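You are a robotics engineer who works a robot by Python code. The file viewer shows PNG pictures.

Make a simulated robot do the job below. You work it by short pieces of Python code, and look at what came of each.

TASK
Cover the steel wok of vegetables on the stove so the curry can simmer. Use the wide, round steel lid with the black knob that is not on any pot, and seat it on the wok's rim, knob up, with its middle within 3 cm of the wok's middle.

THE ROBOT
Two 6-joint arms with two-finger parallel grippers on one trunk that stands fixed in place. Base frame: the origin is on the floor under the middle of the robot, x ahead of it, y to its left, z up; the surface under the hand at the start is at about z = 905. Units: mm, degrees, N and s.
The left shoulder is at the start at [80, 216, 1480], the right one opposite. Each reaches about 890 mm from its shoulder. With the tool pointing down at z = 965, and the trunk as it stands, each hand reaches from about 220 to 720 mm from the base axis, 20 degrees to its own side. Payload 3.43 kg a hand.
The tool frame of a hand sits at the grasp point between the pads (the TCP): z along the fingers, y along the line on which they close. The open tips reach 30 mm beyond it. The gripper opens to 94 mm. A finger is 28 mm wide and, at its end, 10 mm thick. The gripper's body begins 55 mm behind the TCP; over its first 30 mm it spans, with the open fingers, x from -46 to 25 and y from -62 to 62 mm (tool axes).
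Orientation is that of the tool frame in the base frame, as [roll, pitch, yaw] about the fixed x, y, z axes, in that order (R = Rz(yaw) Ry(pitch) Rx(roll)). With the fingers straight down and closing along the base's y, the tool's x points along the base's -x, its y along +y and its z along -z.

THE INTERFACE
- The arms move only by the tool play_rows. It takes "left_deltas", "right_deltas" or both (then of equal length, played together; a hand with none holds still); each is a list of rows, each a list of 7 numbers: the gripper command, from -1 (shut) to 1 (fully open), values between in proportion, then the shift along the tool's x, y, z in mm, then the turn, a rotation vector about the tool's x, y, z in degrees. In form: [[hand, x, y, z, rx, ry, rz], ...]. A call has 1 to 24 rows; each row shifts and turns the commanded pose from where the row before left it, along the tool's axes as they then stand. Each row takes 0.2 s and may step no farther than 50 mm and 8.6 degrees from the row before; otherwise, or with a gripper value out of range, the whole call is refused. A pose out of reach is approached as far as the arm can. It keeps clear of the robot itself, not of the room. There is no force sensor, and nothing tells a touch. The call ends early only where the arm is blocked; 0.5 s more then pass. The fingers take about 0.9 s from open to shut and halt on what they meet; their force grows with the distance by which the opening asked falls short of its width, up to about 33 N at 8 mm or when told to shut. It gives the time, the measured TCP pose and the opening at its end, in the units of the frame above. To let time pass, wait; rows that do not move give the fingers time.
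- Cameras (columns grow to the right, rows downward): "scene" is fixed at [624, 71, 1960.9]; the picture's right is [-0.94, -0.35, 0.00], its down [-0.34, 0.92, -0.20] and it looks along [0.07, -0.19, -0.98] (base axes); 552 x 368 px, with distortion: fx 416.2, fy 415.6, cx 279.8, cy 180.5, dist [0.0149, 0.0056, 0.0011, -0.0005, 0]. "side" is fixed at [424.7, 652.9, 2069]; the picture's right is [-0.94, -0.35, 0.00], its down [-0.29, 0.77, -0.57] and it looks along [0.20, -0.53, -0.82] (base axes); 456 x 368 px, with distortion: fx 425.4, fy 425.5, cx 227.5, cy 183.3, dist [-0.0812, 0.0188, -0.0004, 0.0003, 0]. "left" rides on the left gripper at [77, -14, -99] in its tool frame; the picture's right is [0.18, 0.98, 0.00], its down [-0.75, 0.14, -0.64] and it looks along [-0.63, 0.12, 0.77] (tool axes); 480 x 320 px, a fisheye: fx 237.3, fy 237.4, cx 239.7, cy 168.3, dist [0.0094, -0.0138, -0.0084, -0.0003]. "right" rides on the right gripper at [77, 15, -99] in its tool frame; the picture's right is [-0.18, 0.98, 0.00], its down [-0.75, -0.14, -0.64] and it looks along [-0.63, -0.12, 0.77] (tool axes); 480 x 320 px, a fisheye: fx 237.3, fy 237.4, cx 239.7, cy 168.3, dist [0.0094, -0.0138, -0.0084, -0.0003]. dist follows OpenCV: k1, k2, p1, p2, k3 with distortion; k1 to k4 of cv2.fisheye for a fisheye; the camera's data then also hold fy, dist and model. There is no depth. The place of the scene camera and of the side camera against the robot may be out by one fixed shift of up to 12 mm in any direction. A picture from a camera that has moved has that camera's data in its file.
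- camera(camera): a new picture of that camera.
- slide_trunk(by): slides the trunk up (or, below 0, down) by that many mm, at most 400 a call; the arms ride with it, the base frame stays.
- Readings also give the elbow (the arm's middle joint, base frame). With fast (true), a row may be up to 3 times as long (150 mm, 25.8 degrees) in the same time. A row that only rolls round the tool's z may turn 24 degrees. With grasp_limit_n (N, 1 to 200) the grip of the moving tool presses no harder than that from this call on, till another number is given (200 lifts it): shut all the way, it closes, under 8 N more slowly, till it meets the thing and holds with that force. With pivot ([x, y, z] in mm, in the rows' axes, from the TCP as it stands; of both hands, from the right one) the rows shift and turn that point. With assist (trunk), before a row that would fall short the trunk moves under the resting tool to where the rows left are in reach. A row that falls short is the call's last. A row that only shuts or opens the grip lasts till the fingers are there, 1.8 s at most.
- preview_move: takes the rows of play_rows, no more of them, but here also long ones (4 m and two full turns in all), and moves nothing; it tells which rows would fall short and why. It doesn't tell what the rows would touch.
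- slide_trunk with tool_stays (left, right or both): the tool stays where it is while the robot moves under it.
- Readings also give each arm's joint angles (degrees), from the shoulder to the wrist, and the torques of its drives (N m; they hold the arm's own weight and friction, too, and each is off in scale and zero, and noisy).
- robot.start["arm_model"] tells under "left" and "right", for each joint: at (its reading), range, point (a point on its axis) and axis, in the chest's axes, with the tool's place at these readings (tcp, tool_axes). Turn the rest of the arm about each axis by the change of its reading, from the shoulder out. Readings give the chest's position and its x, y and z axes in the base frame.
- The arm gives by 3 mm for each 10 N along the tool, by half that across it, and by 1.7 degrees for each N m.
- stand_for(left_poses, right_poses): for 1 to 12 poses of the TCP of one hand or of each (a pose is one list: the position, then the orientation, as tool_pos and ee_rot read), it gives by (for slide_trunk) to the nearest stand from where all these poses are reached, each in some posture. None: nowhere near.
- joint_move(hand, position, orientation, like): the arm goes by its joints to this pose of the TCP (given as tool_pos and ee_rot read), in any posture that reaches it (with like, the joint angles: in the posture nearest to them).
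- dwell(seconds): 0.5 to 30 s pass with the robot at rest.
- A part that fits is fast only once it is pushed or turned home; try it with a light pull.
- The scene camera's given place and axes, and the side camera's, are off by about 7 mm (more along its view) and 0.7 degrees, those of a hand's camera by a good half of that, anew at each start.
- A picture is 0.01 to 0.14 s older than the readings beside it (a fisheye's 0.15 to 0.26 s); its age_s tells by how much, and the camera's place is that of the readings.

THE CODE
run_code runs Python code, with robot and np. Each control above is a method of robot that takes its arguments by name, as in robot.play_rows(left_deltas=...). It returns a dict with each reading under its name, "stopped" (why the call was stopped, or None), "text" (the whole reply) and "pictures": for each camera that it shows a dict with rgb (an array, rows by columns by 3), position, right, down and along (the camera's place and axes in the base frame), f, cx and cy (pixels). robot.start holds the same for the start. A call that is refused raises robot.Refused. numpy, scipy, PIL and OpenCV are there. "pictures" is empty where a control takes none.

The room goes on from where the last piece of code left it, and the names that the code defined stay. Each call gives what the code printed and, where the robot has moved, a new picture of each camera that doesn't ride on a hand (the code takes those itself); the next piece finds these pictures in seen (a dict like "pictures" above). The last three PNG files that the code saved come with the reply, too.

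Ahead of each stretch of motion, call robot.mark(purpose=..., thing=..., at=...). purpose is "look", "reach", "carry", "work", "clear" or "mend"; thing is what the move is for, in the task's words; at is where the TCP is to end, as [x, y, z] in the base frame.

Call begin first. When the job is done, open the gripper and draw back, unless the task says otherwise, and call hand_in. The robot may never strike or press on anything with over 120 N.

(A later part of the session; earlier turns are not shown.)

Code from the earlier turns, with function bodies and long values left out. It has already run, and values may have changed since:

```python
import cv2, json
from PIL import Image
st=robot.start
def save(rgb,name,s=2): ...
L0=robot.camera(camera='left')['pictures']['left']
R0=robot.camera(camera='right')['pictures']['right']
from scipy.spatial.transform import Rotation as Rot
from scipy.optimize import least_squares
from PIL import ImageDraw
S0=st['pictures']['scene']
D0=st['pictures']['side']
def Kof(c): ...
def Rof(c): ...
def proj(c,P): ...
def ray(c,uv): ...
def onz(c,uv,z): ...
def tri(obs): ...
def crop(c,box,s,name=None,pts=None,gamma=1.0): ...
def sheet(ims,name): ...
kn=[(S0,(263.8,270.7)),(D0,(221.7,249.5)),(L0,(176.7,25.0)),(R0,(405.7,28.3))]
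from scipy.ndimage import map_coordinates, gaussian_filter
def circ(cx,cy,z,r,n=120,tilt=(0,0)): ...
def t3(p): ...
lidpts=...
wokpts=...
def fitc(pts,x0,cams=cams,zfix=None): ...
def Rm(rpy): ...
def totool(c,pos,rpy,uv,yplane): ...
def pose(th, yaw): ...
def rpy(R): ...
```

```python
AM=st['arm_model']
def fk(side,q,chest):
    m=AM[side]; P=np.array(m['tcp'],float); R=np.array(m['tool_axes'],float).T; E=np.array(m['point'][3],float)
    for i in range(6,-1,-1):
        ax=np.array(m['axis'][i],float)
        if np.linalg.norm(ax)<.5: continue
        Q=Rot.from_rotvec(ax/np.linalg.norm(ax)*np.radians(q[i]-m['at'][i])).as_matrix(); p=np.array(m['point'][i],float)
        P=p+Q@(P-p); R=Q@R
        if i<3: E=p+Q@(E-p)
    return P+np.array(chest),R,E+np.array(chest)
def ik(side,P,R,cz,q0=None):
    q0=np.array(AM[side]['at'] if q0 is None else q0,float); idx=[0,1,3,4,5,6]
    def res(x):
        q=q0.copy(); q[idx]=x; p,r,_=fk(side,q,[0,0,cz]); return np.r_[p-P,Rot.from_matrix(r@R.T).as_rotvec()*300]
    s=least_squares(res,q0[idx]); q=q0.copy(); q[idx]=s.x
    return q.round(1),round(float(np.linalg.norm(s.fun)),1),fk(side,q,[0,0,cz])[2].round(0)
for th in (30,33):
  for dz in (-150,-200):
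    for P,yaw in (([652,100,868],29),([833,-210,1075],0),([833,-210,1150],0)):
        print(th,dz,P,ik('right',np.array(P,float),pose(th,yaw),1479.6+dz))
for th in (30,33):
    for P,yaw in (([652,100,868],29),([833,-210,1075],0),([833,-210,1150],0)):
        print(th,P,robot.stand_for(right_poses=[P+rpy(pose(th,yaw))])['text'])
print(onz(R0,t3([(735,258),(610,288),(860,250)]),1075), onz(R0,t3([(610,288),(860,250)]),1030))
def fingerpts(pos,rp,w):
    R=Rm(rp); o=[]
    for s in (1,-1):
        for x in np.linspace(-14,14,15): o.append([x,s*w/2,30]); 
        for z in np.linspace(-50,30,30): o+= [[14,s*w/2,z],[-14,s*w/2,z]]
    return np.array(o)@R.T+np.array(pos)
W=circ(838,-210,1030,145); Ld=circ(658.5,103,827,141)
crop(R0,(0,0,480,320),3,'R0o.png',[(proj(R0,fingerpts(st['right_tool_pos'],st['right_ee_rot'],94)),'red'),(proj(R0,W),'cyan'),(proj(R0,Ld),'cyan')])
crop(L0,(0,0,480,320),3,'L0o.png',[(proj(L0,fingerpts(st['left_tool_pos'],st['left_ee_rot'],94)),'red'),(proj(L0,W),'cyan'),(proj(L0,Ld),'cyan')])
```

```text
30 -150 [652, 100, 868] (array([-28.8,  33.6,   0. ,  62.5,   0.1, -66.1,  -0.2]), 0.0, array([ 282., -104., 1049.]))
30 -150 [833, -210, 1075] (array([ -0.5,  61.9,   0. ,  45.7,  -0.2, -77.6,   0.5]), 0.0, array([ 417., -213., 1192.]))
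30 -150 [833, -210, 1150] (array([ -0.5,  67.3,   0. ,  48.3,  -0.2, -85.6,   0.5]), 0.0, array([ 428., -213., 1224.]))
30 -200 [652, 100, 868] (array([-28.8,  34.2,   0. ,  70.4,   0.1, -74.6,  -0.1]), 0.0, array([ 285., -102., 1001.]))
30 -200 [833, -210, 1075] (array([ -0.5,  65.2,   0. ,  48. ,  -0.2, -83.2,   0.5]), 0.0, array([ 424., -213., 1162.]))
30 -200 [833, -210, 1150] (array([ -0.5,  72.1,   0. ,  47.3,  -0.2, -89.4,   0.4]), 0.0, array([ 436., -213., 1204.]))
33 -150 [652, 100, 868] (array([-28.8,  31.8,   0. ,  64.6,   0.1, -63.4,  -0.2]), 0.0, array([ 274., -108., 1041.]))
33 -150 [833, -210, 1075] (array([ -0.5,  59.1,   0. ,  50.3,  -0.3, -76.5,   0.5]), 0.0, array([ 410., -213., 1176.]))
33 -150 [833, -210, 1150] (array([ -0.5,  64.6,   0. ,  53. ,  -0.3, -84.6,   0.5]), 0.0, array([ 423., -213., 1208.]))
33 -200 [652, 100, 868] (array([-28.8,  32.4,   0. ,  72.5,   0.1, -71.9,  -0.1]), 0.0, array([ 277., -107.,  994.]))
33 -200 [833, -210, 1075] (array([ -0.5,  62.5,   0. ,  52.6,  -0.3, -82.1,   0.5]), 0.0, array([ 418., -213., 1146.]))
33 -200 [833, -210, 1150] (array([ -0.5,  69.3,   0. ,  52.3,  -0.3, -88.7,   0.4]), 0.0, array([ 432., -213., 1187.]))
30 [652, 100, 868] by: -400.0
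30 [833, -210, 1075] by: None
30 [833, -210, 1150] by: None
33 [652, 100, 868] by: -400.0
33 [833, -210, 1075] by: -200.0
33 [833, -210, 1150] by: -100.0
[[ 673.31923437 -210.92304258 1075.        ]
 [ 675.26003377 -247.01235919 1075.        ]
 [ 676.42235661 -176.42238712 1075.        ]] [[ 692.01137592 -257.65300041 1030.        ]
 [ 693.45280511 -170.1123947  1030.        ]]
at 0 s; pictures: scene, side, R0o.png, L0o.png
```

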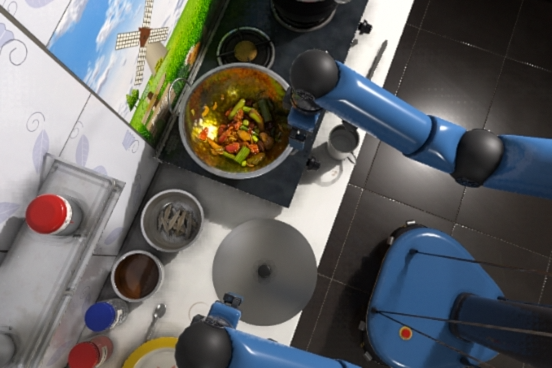

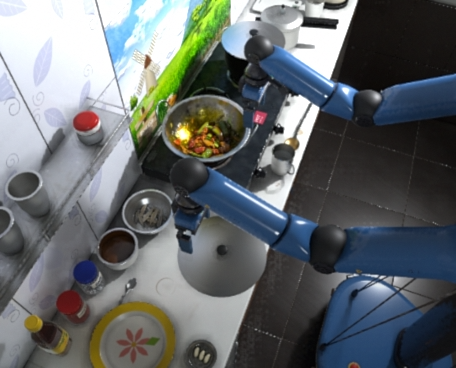

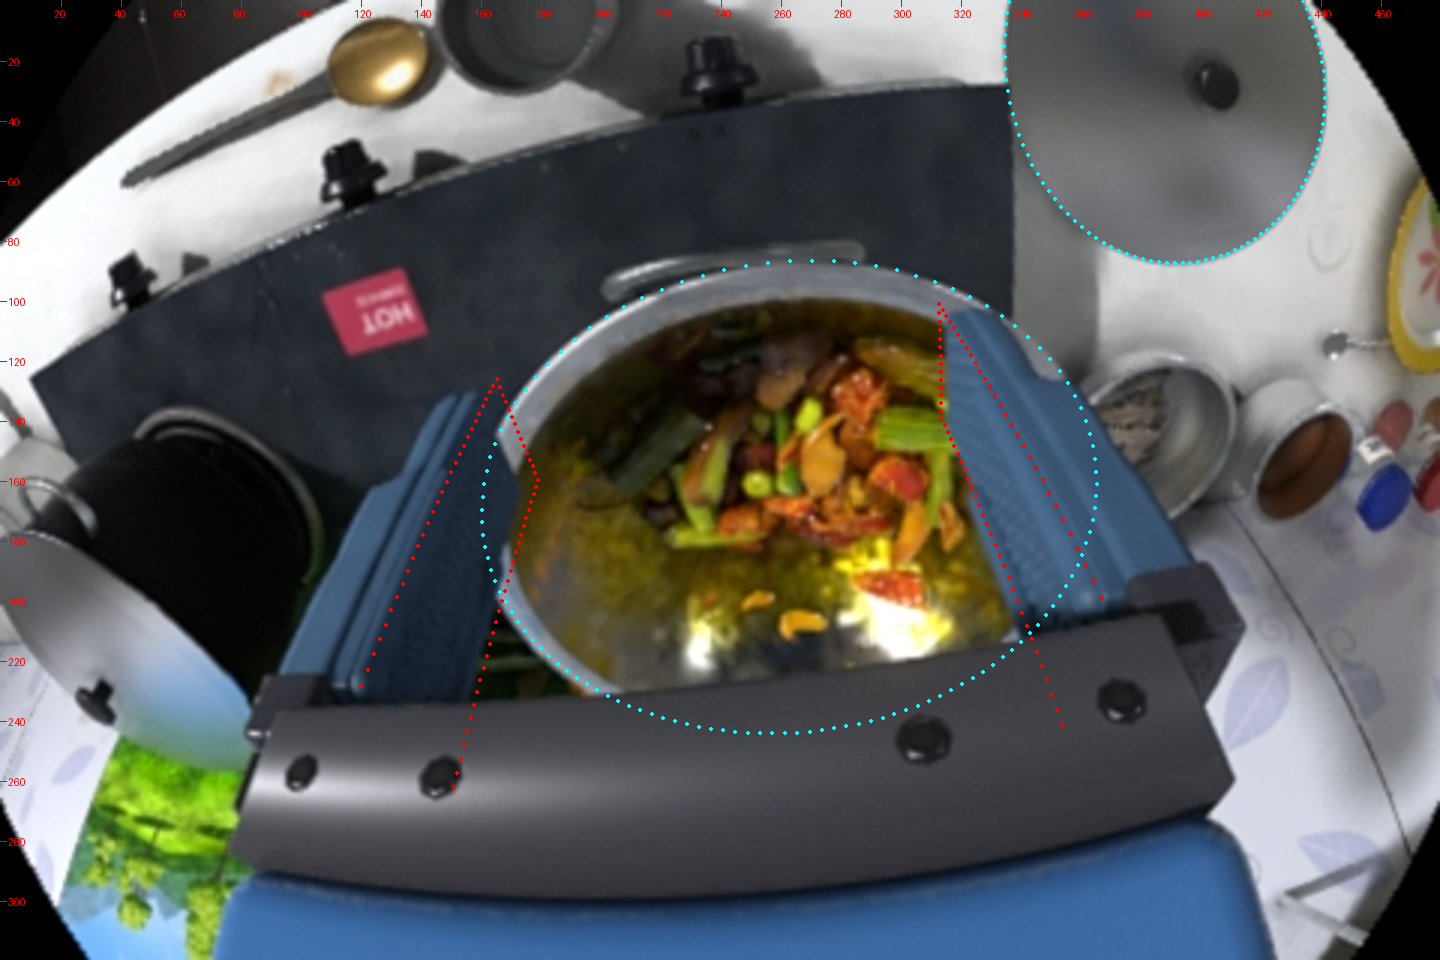

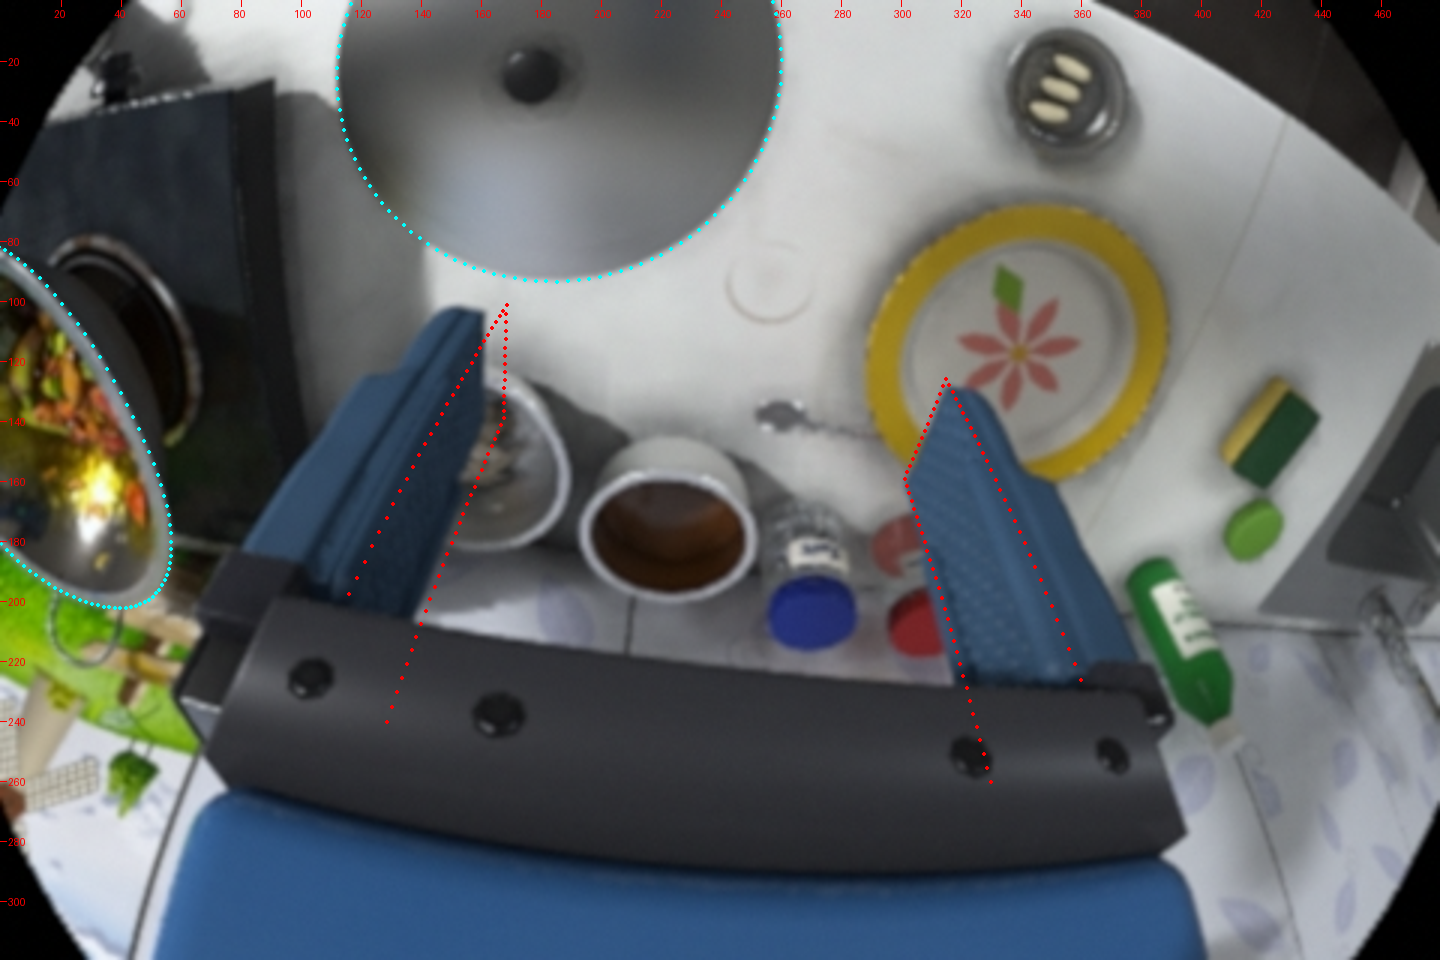

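```python
from scipy.spatial.transform import Slerp
def cur(r,side): return np.array(r[side+'_tool_pos'],float),Rm(r[side+'_ee_rot'])
def g_of(w): return float(np.clip(2*w/94-1,-1,1))
def rows_from(P0,R0_,poses,grips):
    out=[]; P=P0; R=R0_
    for (Pn,Rn),g in zip(poses,grips):
        out.append([float(g)]+[float(v) for v in R.T@(Pn-P)]+[float(v) for v in np.degrees(Rot.from_matrix(R.T@Rn).as_rotvec())]); P,R=Pn,Rn
    return out
def bez(ctrl,t):
    c=[np.array(p,float) for p in ctrl]
    while len(c)>1: c=[a*(1-t)+b*t for a,b in zip(c[:-1],c[1:])]
    return c[0]
def path(ctrl,Ra,Rb,n):
    ts=np.linspace(0,1,400); Q=np.array([bez(ctrl,t) for t in ts]); L=np.r_[0,np.cumsum(np.linalg.norm(np.diff(Q,axis=0),axis=1))]
    sl=Slerp([0,1],Rot.from_matrix([Ra,Rb])); o=[]
    for i in range(1,n+1):
        s=.5-.5*np.cos(np.pi*i/n); t=np.interp(s*L[-1],L,ts); o.append((bez(ctrl,t),sl(min(1,s)).as_matrix()))
    return o
def show(r):
    print({k:v for k,v in r.items() if k not in('pictures','text','chest axes')})
TH=33; YAW=29; DZ=170
hd=np.array([np.cos(np.radians(YAW)),np.sin(np.radians(YAW)),0])
Rg=pose(TH,YAW); Pg=np.array([650.7,98.7,875.]); Ppre=Pg-45*hd+[0,0,45]
Pr,Rr=cur(st,'right'); Pl,Rl=cur(st,'left')
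P1=Ppre+[0,0,DZ]; n=12
pr=path([Pr,[640,-30,1165],P1],Rr,Rg,n)
rowsR=rows_from(Pr,Rr,pr,np.linspace(1,g_of(66),n+1)[1:])
PlT=np.array([655.,375,1165]); pl=path([Pl,PlT],Rl,pose(3,15),n)
rowsL=rows_from(Pl,Rl,pl,[1]*n)
print(np.round(rowsR,1)); 
print(robot.preview_move(left_deltas=rowsL,right_deltas=rowsR)['text'])
up=np.array([0,0,DZ])
seq=[(P1,Rg),(Pg+up,Rg),(np.array([640,80,1100.])+up,Rg),(np.array([832,-210,1140.])+up,pose(TH,0)),(np.array([832,-210,1070.])+up,pose(TH,0))]
print(robot.preview_move(right_deltas=rows_from(Pr,Rr,seq,[0]*5))['text'])
```

```text
[[ 1.   1.2  5.2 -0.1 -0.1 -0.6 -0.5]
 [ 0.9  3.4 15.4  0.  -0.4 -1.6 -1.4]
 [ 0.9  4.8 24.6  0.6 -0.7 -2.6 -2.2]
 [ 0.8  5.2 32.1  2.1 -0.9 -3.4 -2.9]
 [ 0.8  4.6 37.4  4.5 -1.  -3.9 -3.4]
 [ 0.7  3.6 39.9  7.7 -1.1 -4.2 -3.6]
 [ 0.7  2.7 39.1 11.1 -1.1 -4.2 -3.6]
 [ 0.6  2.3 35.4 13.7 -1.  -3.9 -3.4]
 [ 0.6  2.3 29.2 14.4 -0.9 -3.4 -2.9]
 [ 0.5  2.4 21.4 12.7 -0.7 -2.6 -2.2]
 [ 0.5  1.9 13.   8.7 -0.4 -1.6 -1.4]
 [ 0.4  0.7  4.3  3.1 -0.1 -0.6 -0.5]]
left hand would fall short: row 4 (row 4: joint 5 at its end (1 is at the shoulder); short by 9.0 mm and 1.0 degrees; another posture of the arm reaches the last pose; with assist the robot looks for a place from which the rows are in reach)
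every row is in reach
at 0 s; pictures: scene, side
```

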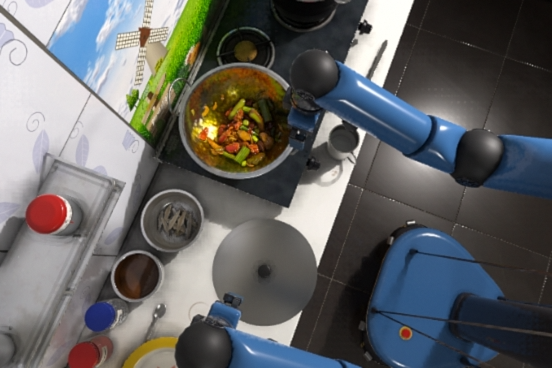

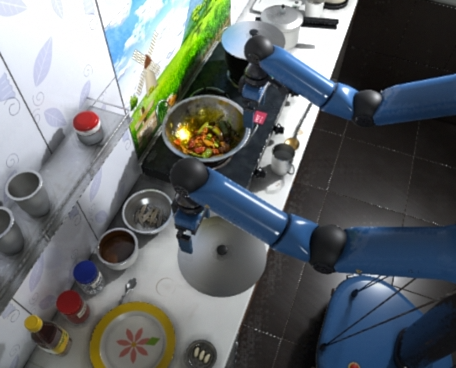

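```python
PlT=np.array([678.,375,1160]); pl=path([Pl,PlT],Rl,pose(10,15),n)
rowsL=rows_from(Pl,Rl,pl,[1]*n)
print([ik('left',p,r,1479.6)[0][5] for p,r in pl])
print([ik('right',p,r,1479.6)[0][5] for p,r in pr])
print(robot.preview_move(left_deltas=rowsL,right_deltas=rowsR)['text'])
```

```text
[np.float64(-115.0), np.float64(-114.8), np.float64(-114.4), np.float64(-113.8), np.float64(-113.0), np.float64(-112.0), np.float64(-110.9), np.float64(-109.7), np.float64(-108.6), np.float64(-107.7), np.float64(-107.1), np.float64(-106.9)]
[np.float64(-114.3), np.float64(-114.3), np.float64(-113.7), np.float64(-112.3), np.float64(-109.7), np.float64(-105.9), np.float64(-100.9), np.float64(-95.3), np.float64(-89.7), np.float64(-85.0), np.float64(-81.8), np.float64(-80.6)]
every row is in reach
at 0 s; pictures: scene, side
```

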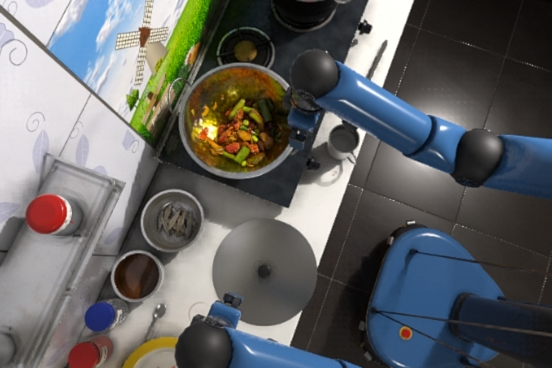

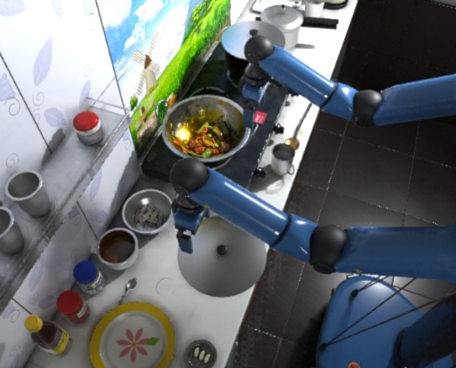

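```python
robot.mark(purpose='reach',thing='black knob of the steel lid',at=Pg.tolist())
r=robot.play_rows(left_deltas=rowsL,right_deltas=rowsR); show(r)
R1=robot.camera(camera='right')['pictures']['right']; L1=robot.camera(camera='left')['pictures']['left']; r1=r
crop(R1,(0,0,480,320),3,'R1o.png',[(proj(R1,W),'cyan'),(proj(R1,Ld),'cyan'),(proj(R1,circ(658.5,103,858,16,24)),'red')])
save(L1['rgb'],'L1.png',3)
```

```text
{'stopped': None, 'time': 3.5, 'left_tool_pos': [680.4, 375.0, 1161.8], 'left_ee_rot': [-180.0, 10.0, -165.0], 'left_opening': 94.0, 'left_joint angles': [15.0, 45.4, 0.0, 71.5, 0.0, -106.9, 0.0], 'left_joint torques': [-0.36, 23.92, 0.83, 7.55, -0.03, 0.24, -0.06], 'left_elbow': [354.1, 289.9, 1253.5], 'right_tool_pos': [611.8, 77.4, 1089.1], 'right_ee_rot': [-179.8, 33.2, -150.9], 'right_opening': 65.9, 'right_joint angles': [-29.0, 25.3, 0.0, 88.2, -0.2, -80.3, 0.0], 'right_joint torques': [0.33, 17.63, -0.43, 9.38, 0.02, 0.52, 0.17], 'right_elbow': [244.6, -124.8, 1167.1], "left joints allow a turn about the tool's z of": [170.0, -170.0], "right joints allow a turn about the tool's z of": [170.0, -170.0], 'trunk travel left (down, up)': [-811.0, 29.0], 'chest position': [-0.2, 0.7, 1479.5]}
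at 3 s; pictures: scene, side, R1o.png, L1.png
```

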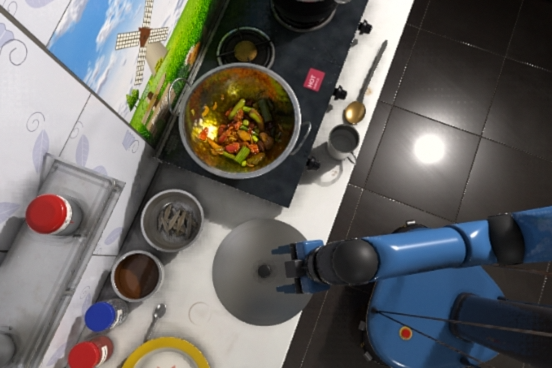

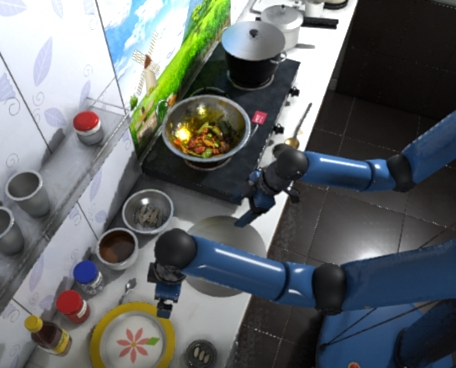

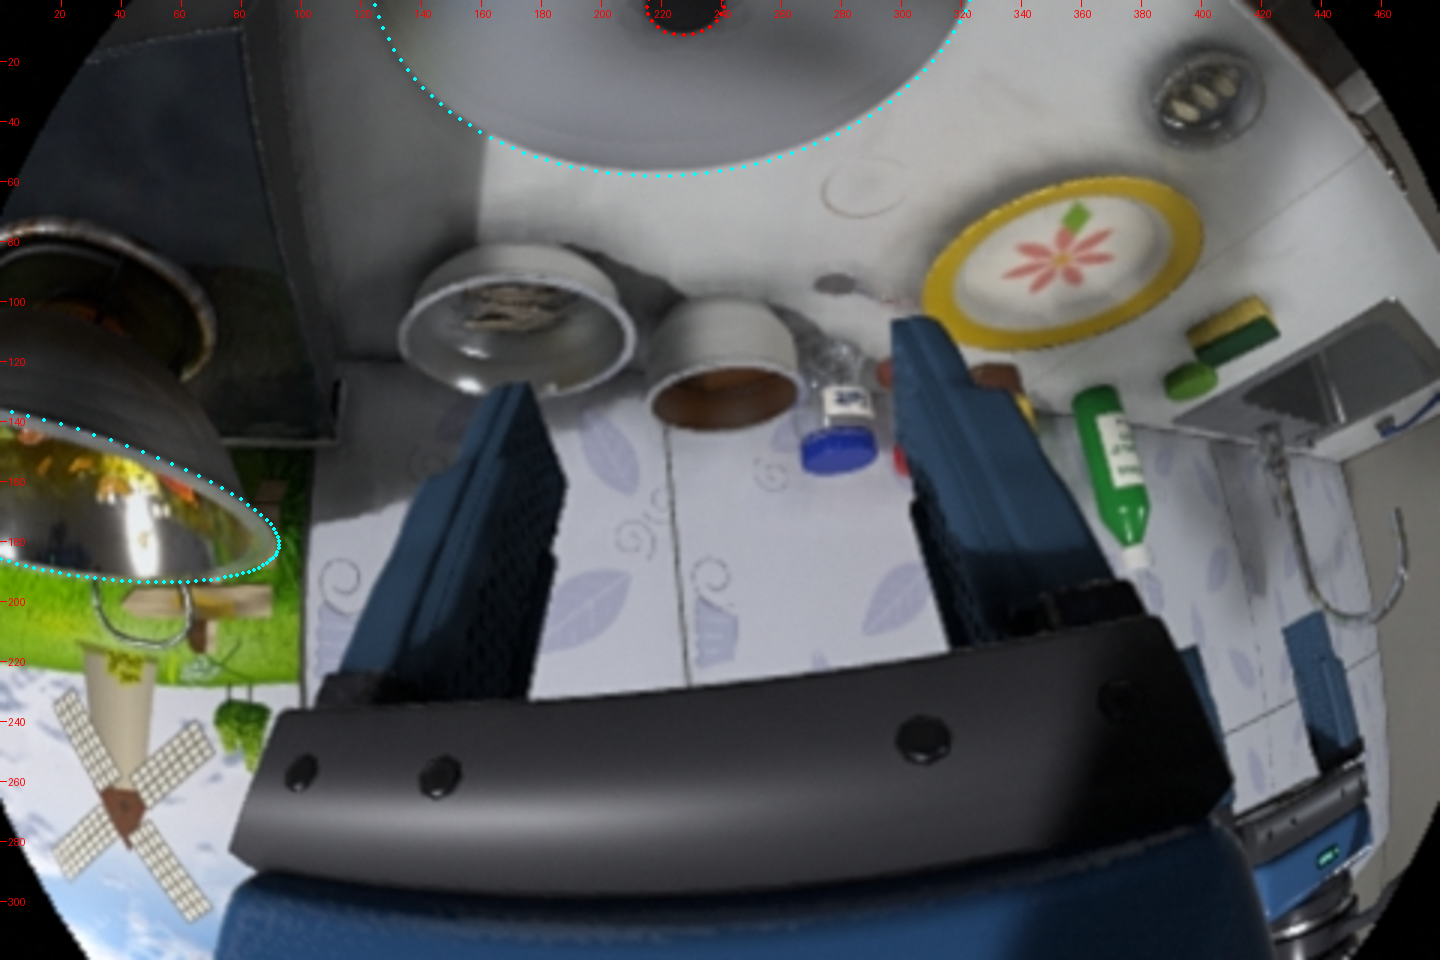

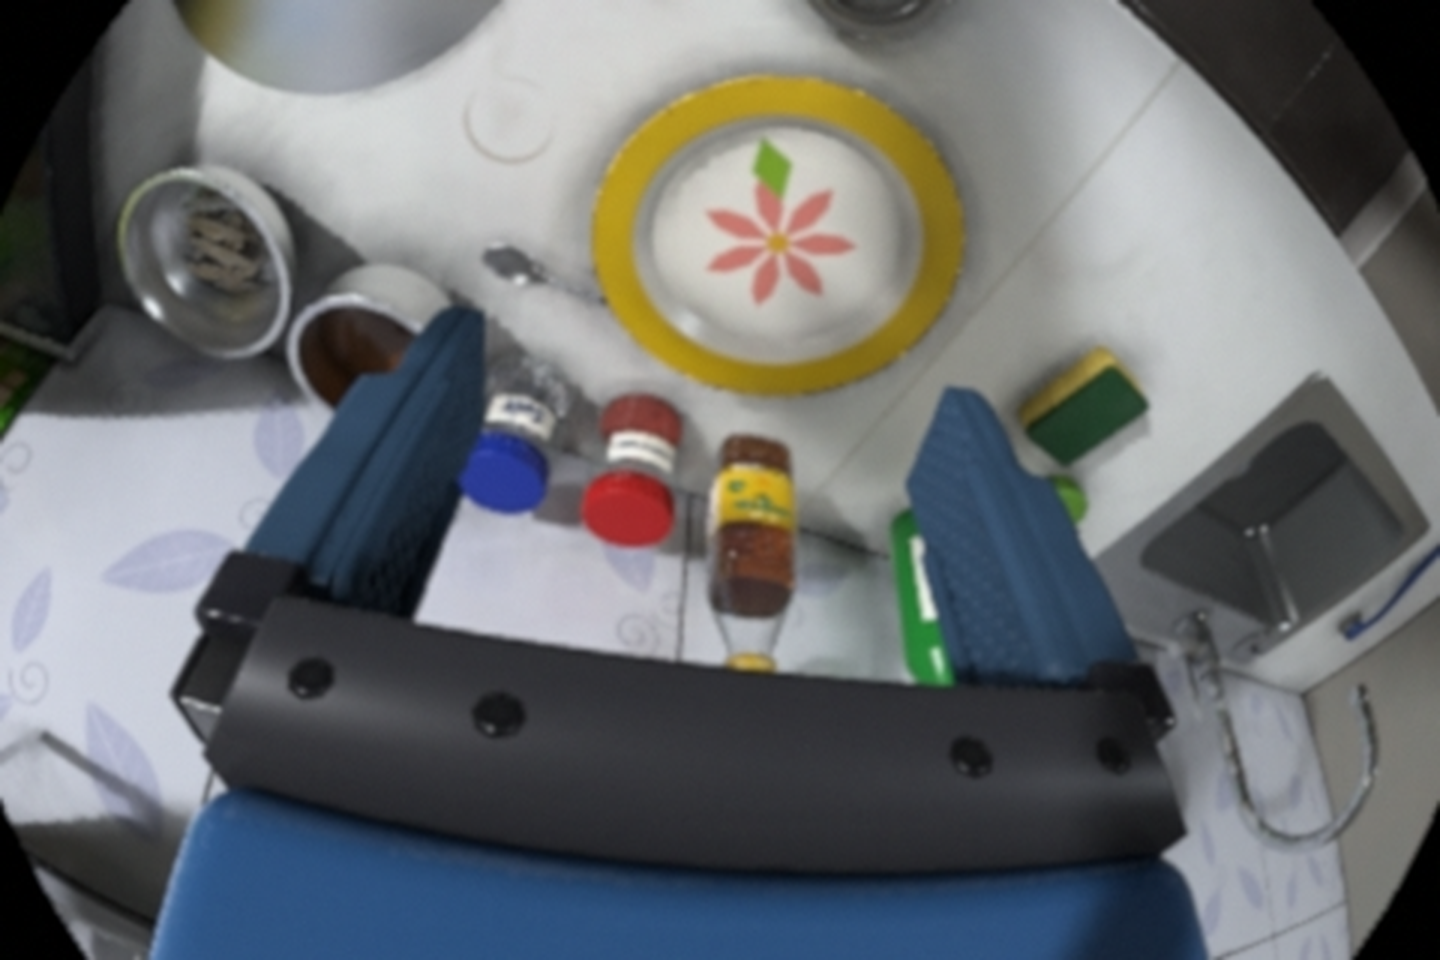

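```python
S1=seen['scene']; D1=seen['side']
r=robot.slide_trunk(by=-170); show(r); r2=r
R2=robot.camera(camera='right')['pictures']['right']; L2=robot.camera(camera='left')['pictures']['left']
crop(R2,(0,0,480,320),3,'R2o.png',[(proj(R2,W),'cyan'),(proj(R2,Ld),'cyan'),(proj(R2,circ(658.5,103,858,16,24)),'red')])
crop(R2,(150,50,330,190),8,'R2k.png',gamma=.6)
```

```text
{'stopped': None, 'time': 6.1, 'left_tool_pos': [678.9, 375.8, 992.6], 'left_ee_rot': [-180.0, 10.1, -165.0], 'left_opening': 94.0, 'left_joint angles': [15.0, 45.5, 0.0, 71.4, 0.1, -106.9, 0.0], 'left_joint torques': [-0.55, 23.47, 0.25, 7.4, -0.08, 0.23, 0.0], 'left_elbow': [355.6, 289.8, 1083.3], 'right_tool_pos': [611.3, 77.3, 919.6], 'right_ee_rot': [-179.8, 33.2, -150.9], 'right_opening': 65.9, 'right_joint angles': [-28.9, 25.3, 0.0, 88.3, -0.2, -80.4, 0.0], 'right_joint torques': [0.07, 16.4, -0.45, 9.7, -0.02, 0.47, 0.16], 'right_elbow': [245.8, -125.2, 998.5], 'trunk travel left (down, up)': [-641.0, 199.0], 'chest position': [-0.2, 0.6, 1310.5]}
at 6 s; pictures: scene, side, R2o.png, R2k.png
```

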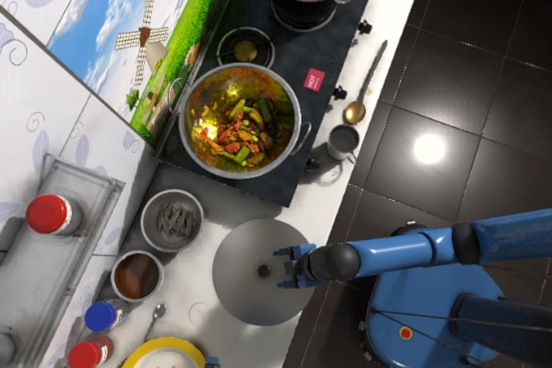

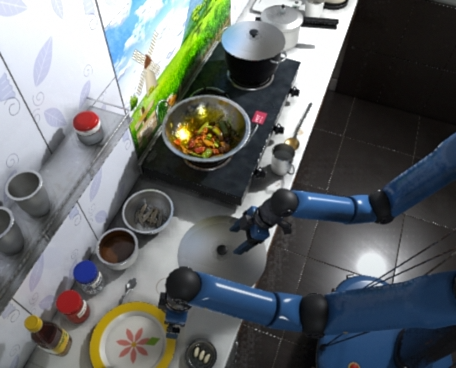

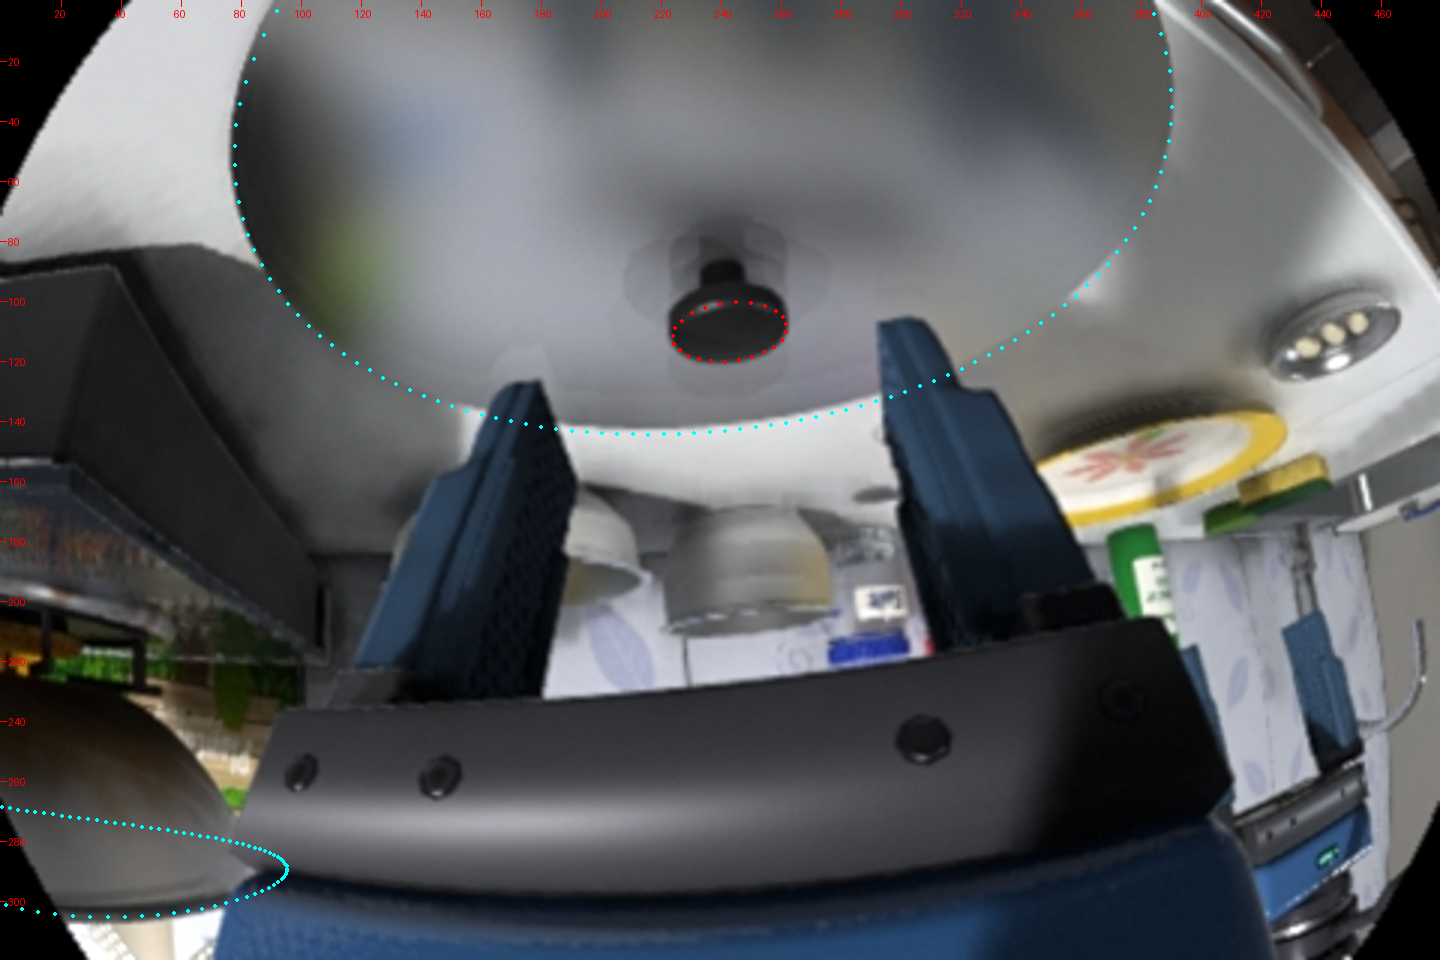

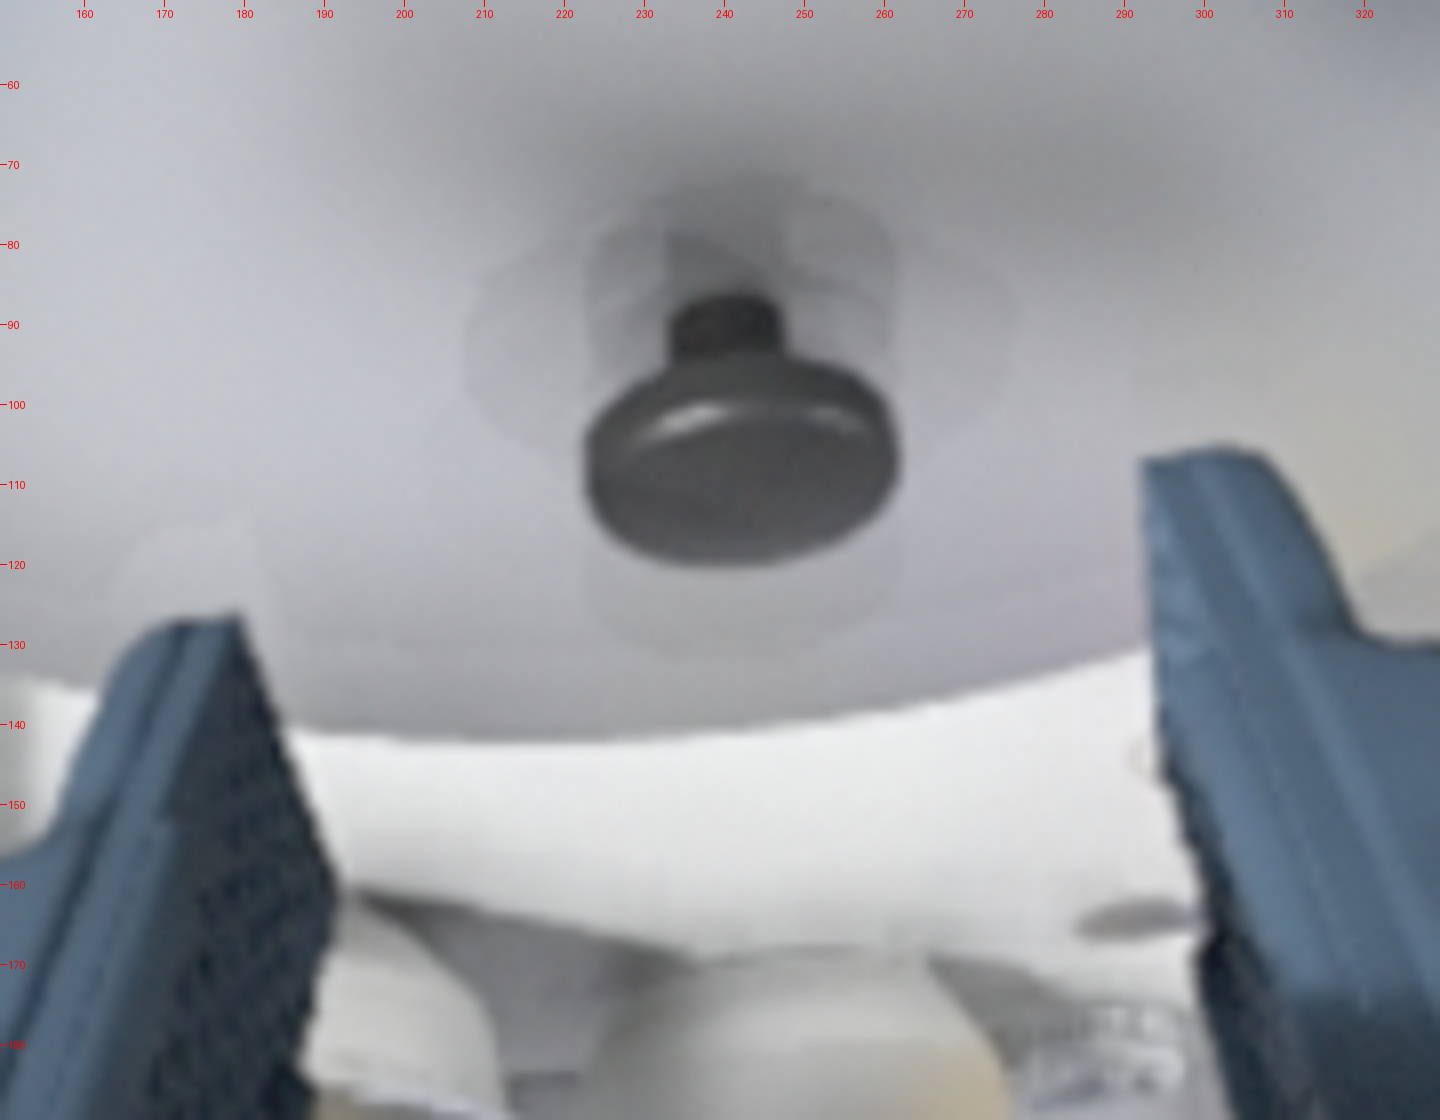

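```python
S2=seen['scene']; D2=seen['side']
def edgepts(c,C,half=5,minstr=6,keep=None,sig=.7):
    a=np.asarray(c['rgb']).astype(float); a=np.stack([gaussian_filter(a[...,i],sig) for i in range(3)],-1)
    Q=proj(c,C); H,Wd=a.shape[:2]; o=[]; ss=np.arange(-half,half+.01,.25)
    for i,q in enumerate(Q):
        if not(half+1<q[0]<Wd-half-2 and half+1<q[1]<H-half-2): continue
        if keep is not None and not keep(q): continue
        t=Q[(i+1)%len(Q)]-Q[i-1]; t/=np.linalg.norm(t); nn=np.array([t[1],-t[0]]); U=q+ss[:,None]*nn
        v=np.stack([map_coordinates(a[...,k],[U[:,1],U[:,0]],order=3,prefilter=True) for k in range(3)],-1).mean(1)
        g=np.abs(np.gradient(v,ss)); j=g.argmax()
        if g[j]>minstr and 0<j<len(ss)-1: o.append(U[j])
    return np.array(o)
Ld60=circ(658.5,103,827,141,60)
E={'R0':edgepts(R0,Ld60,3),'R1':edgepts(R1,Ld60,4),'R2':edgepts(R2,Ld60,4,keep=lambda q:not(155<q[0]<190 and q[1]>120) and not(288<q[0]<325 and q[1]>100)),'L0':edgepts(L0,Ld60,3),'L1':edgepts(L1,Ld60,3)}
print({k:len(v) for k,v in E.items()})
CP={'R0':(R0,st,'right'),'R1':(R1,r1,'right'),'R2':(R2,r2,'right'),'L0':(L0,st,'left'),'L1':(L1,r1,'left')}
def corr(c,rd,side,x):
    P,R=cur(rd,side); Q=R@Rot.from_rotvec(np.radians(x[3:6])).as_matrix()@R.T
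    o=dict(c); o['position']=c['position']+R@x[:3]
    for k in('right','down','along'): o[k]=Q@c[k]
    return o
def cres(c,C,uv):
    Q=proj(c,C); o=[]
    for u in uv:
        i=np.linalg.norm(Q-u,axis=1).argmin(); t=Q[(i+1)%len(Q)]-Q[i-1]; t/=np.linalg.norm(t); o.append(t[0]*(u-Q[i])[1]-t[1]*(u-Q[i])[0])
    return np.array(o)
fc=[('R0',94,(1,-1),(158.3,130)),('R0',94,(1,1),(315,104.3)),('R0',94,(-1,-1),(173.3,162.5)),('R0',94,(-1,1),(316,143)),
    ('R1',66,(1,-1),(175.7,126.7)),('R1',66,(1,1),(296.7,106.3)),('R1',66,(-1,-1),(188.6,161)),
    ('L0',94,(1,-1),(161,103.5)),('L0',94,(1,1),(315.5,129)),('L0',94,(-1,1),(302,161.5))]
knt=np.array([(222.5,110),(226,116),(232,119.5),(240,120.4),(250,118.5),(257,115),(261.8,108)])
def resB(p):
    xr=p[:6]; xl=p[6:12]; lx,ly,lz,lr,kz,kr,tz,dw=p[12:20]
    cc={k:corr(*v,xr if v[2]=='right' else xl) for k,v in CP.items()}
    o=[xr[:3]/2.5,xr[3:]/.3,xl[:3]/2.5,xl[3:]/.3,[(tz-29)/1.5,dw/1.5]]
    C=circ(lx,ly,lz,lr,1000)
    for k in E: o.append(cres(cc[k],C,E[k])/1.0)
    o.append(cres(cc['R2'],circ(lx,ly,kz,kr,300),knt)/.7)
    o.append(proj(cc['L0'],[lx,ly,kz-2.5])[0]-(176.7,25.0)); o.append(proj(cc['R0'],[lx,ly,kz-2.5])[0]-(405.7,28.3))
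    for k,w,(sx,sy),uv in fc:
        P,R=cur(CP[k][1],CP[k][2]); o.append((proj(cc[k],P+R@np.array([14*sx,sy*(w/2+dw),tz]))[0]-uv)/1.0)
    return np.concatenate([np.ravel(a) for a in o])
sB=least_squares(resB,np.r_[np.zeros(12)+.01,658.5,103,827,141,858,16,29,.01],loss='soft_l1',diff_step=None)
print(sB.x.round(2),np.sqrt(np.mean(sB.fun**2))); print(sB.fun[-20:].round(1))
xr=sB.x[:6]; xl=sB.x[6:12]; lx,ly,lz,lr,kz,kr,tz,dw=sB.x[12:]
c2=corr(R2,r2,'right',xr)
def zat(c,uv,dist_from_axis):
    v=ray(c,uv)[0]; d=np.hypot(lx-c['position'][0],ly-c['position'][1])+dist_from_axis; return c['position'][2]+v[2]/np.hypot(v[0],v[1])*d
print('stem foot z',zat(c2,(240,86),-6.3),'disk bottom z',zat(c2,(241,93.8),-15.5),'disk top',zat(c2,(240,120.3),15.5))
```

```text
{'R0': 36, 'R1': 27, 'R2': 29, 'L0': 34, 'L1': 19}
[-2.6000e-01  1.4800e+00  4.2200e+00  1.2000e-01 -1.8000e-01 -1.8000e-01
  1.7300e+00  1.5900e+00  9.8000e-01 -1.2000e-01 -2.7000e-01  9.0000e-02
  6.5928e+02  1.0451e+02  8.2196e+02  1.4195e+02  8.5569e+02  1.6450e+01
  2.8890e+01  2.3000e+00] 0.5385357202601734
[-0.9 -0.1  1.2 -0.8 -1.1  1.1  0.4 -0.7  1.  -0.3 -4.5  0.9  1.6  0.3
  0.2 -0.1  0.1 -0.5 -0.3  0.1]
stem foot z 834.6550285015405 disk bottom z 849.3577989309237 disk top 856.3483766958726
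at 6 s; pictures: none, as the robot has not moved
```

```python
Pg=np.array([650.2,99.5,869.])
Pr,Rr=cur(r2,'right')
pr=path([Pr,Pg-8*hd+[0,0,18],Pg],Rr,Rg,6)
rows=rows_from(Pr,Rr,pr,[g_of(w) for w in (65,62,59,56,53,50)])+[[-1,0,0,0,0,0,0]]
robot.mark(purpose='reach',thing='black knob of the steel lid',at=Pg.tolist())
r=robot.play_rows(right_deltas=rows); show(r); r3=r
R3=robot.camera(camera='right')['pictures']['right']; c3=corr(R3,r3,'right',xr)
crop(R3,(0,0,480,320),3,'R3o.png',[(proj(c3,circ(lx,ly,lz,lr)),'cyan'),(proj(c3,circ(lx,ly,kz,kr,24)),'red')])
crop(R3,(170,70,320,200),8,'R3k.png',gamma=.55)
```

```text
{'stopped': None, 'time': 8.7, 'left_tool_pos': [679.3, 375.5, 990.8], 'left_ee_rot': [-180.0, 10.0, -165.0], 'left_opening': 94.0, 'left_joint angles': [15.0, 45.5, 0.0, 71.4, 0.1, -106.8, 0.0], 'left_joint torques': [-0.29, 23.84, 0.36, 7.82, -0.03, 0.25, -0.01], 'left_elbow': [355.6, 289.8, 1083.3], 'right_tool_pos': [650.2, 99.3, 868.4], 'right_ee_rot': [179.9, 32.8, -151.3], 'right_opening': 32.9, 'right_joint angles': [-28.9, 31.5, 0.0, 68.8, 0.2, -67.5, 0.1], 'right_joint torques': [0.19, 17.9, -0.35, 10.15, -0.03, 0.49, 0.16], 'right_elbow': [275.5, -109.3, 1022.9], "right joints allow a turn about the tool's z of": [170.0, -170.0], 'trunk travel left (down, up)': [-641.0, 199.0], 'chest position': [-0.2, 0.6, 1310.5]}
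at 9 s; pictures: scene, side, R3o.png, R3k.png
```

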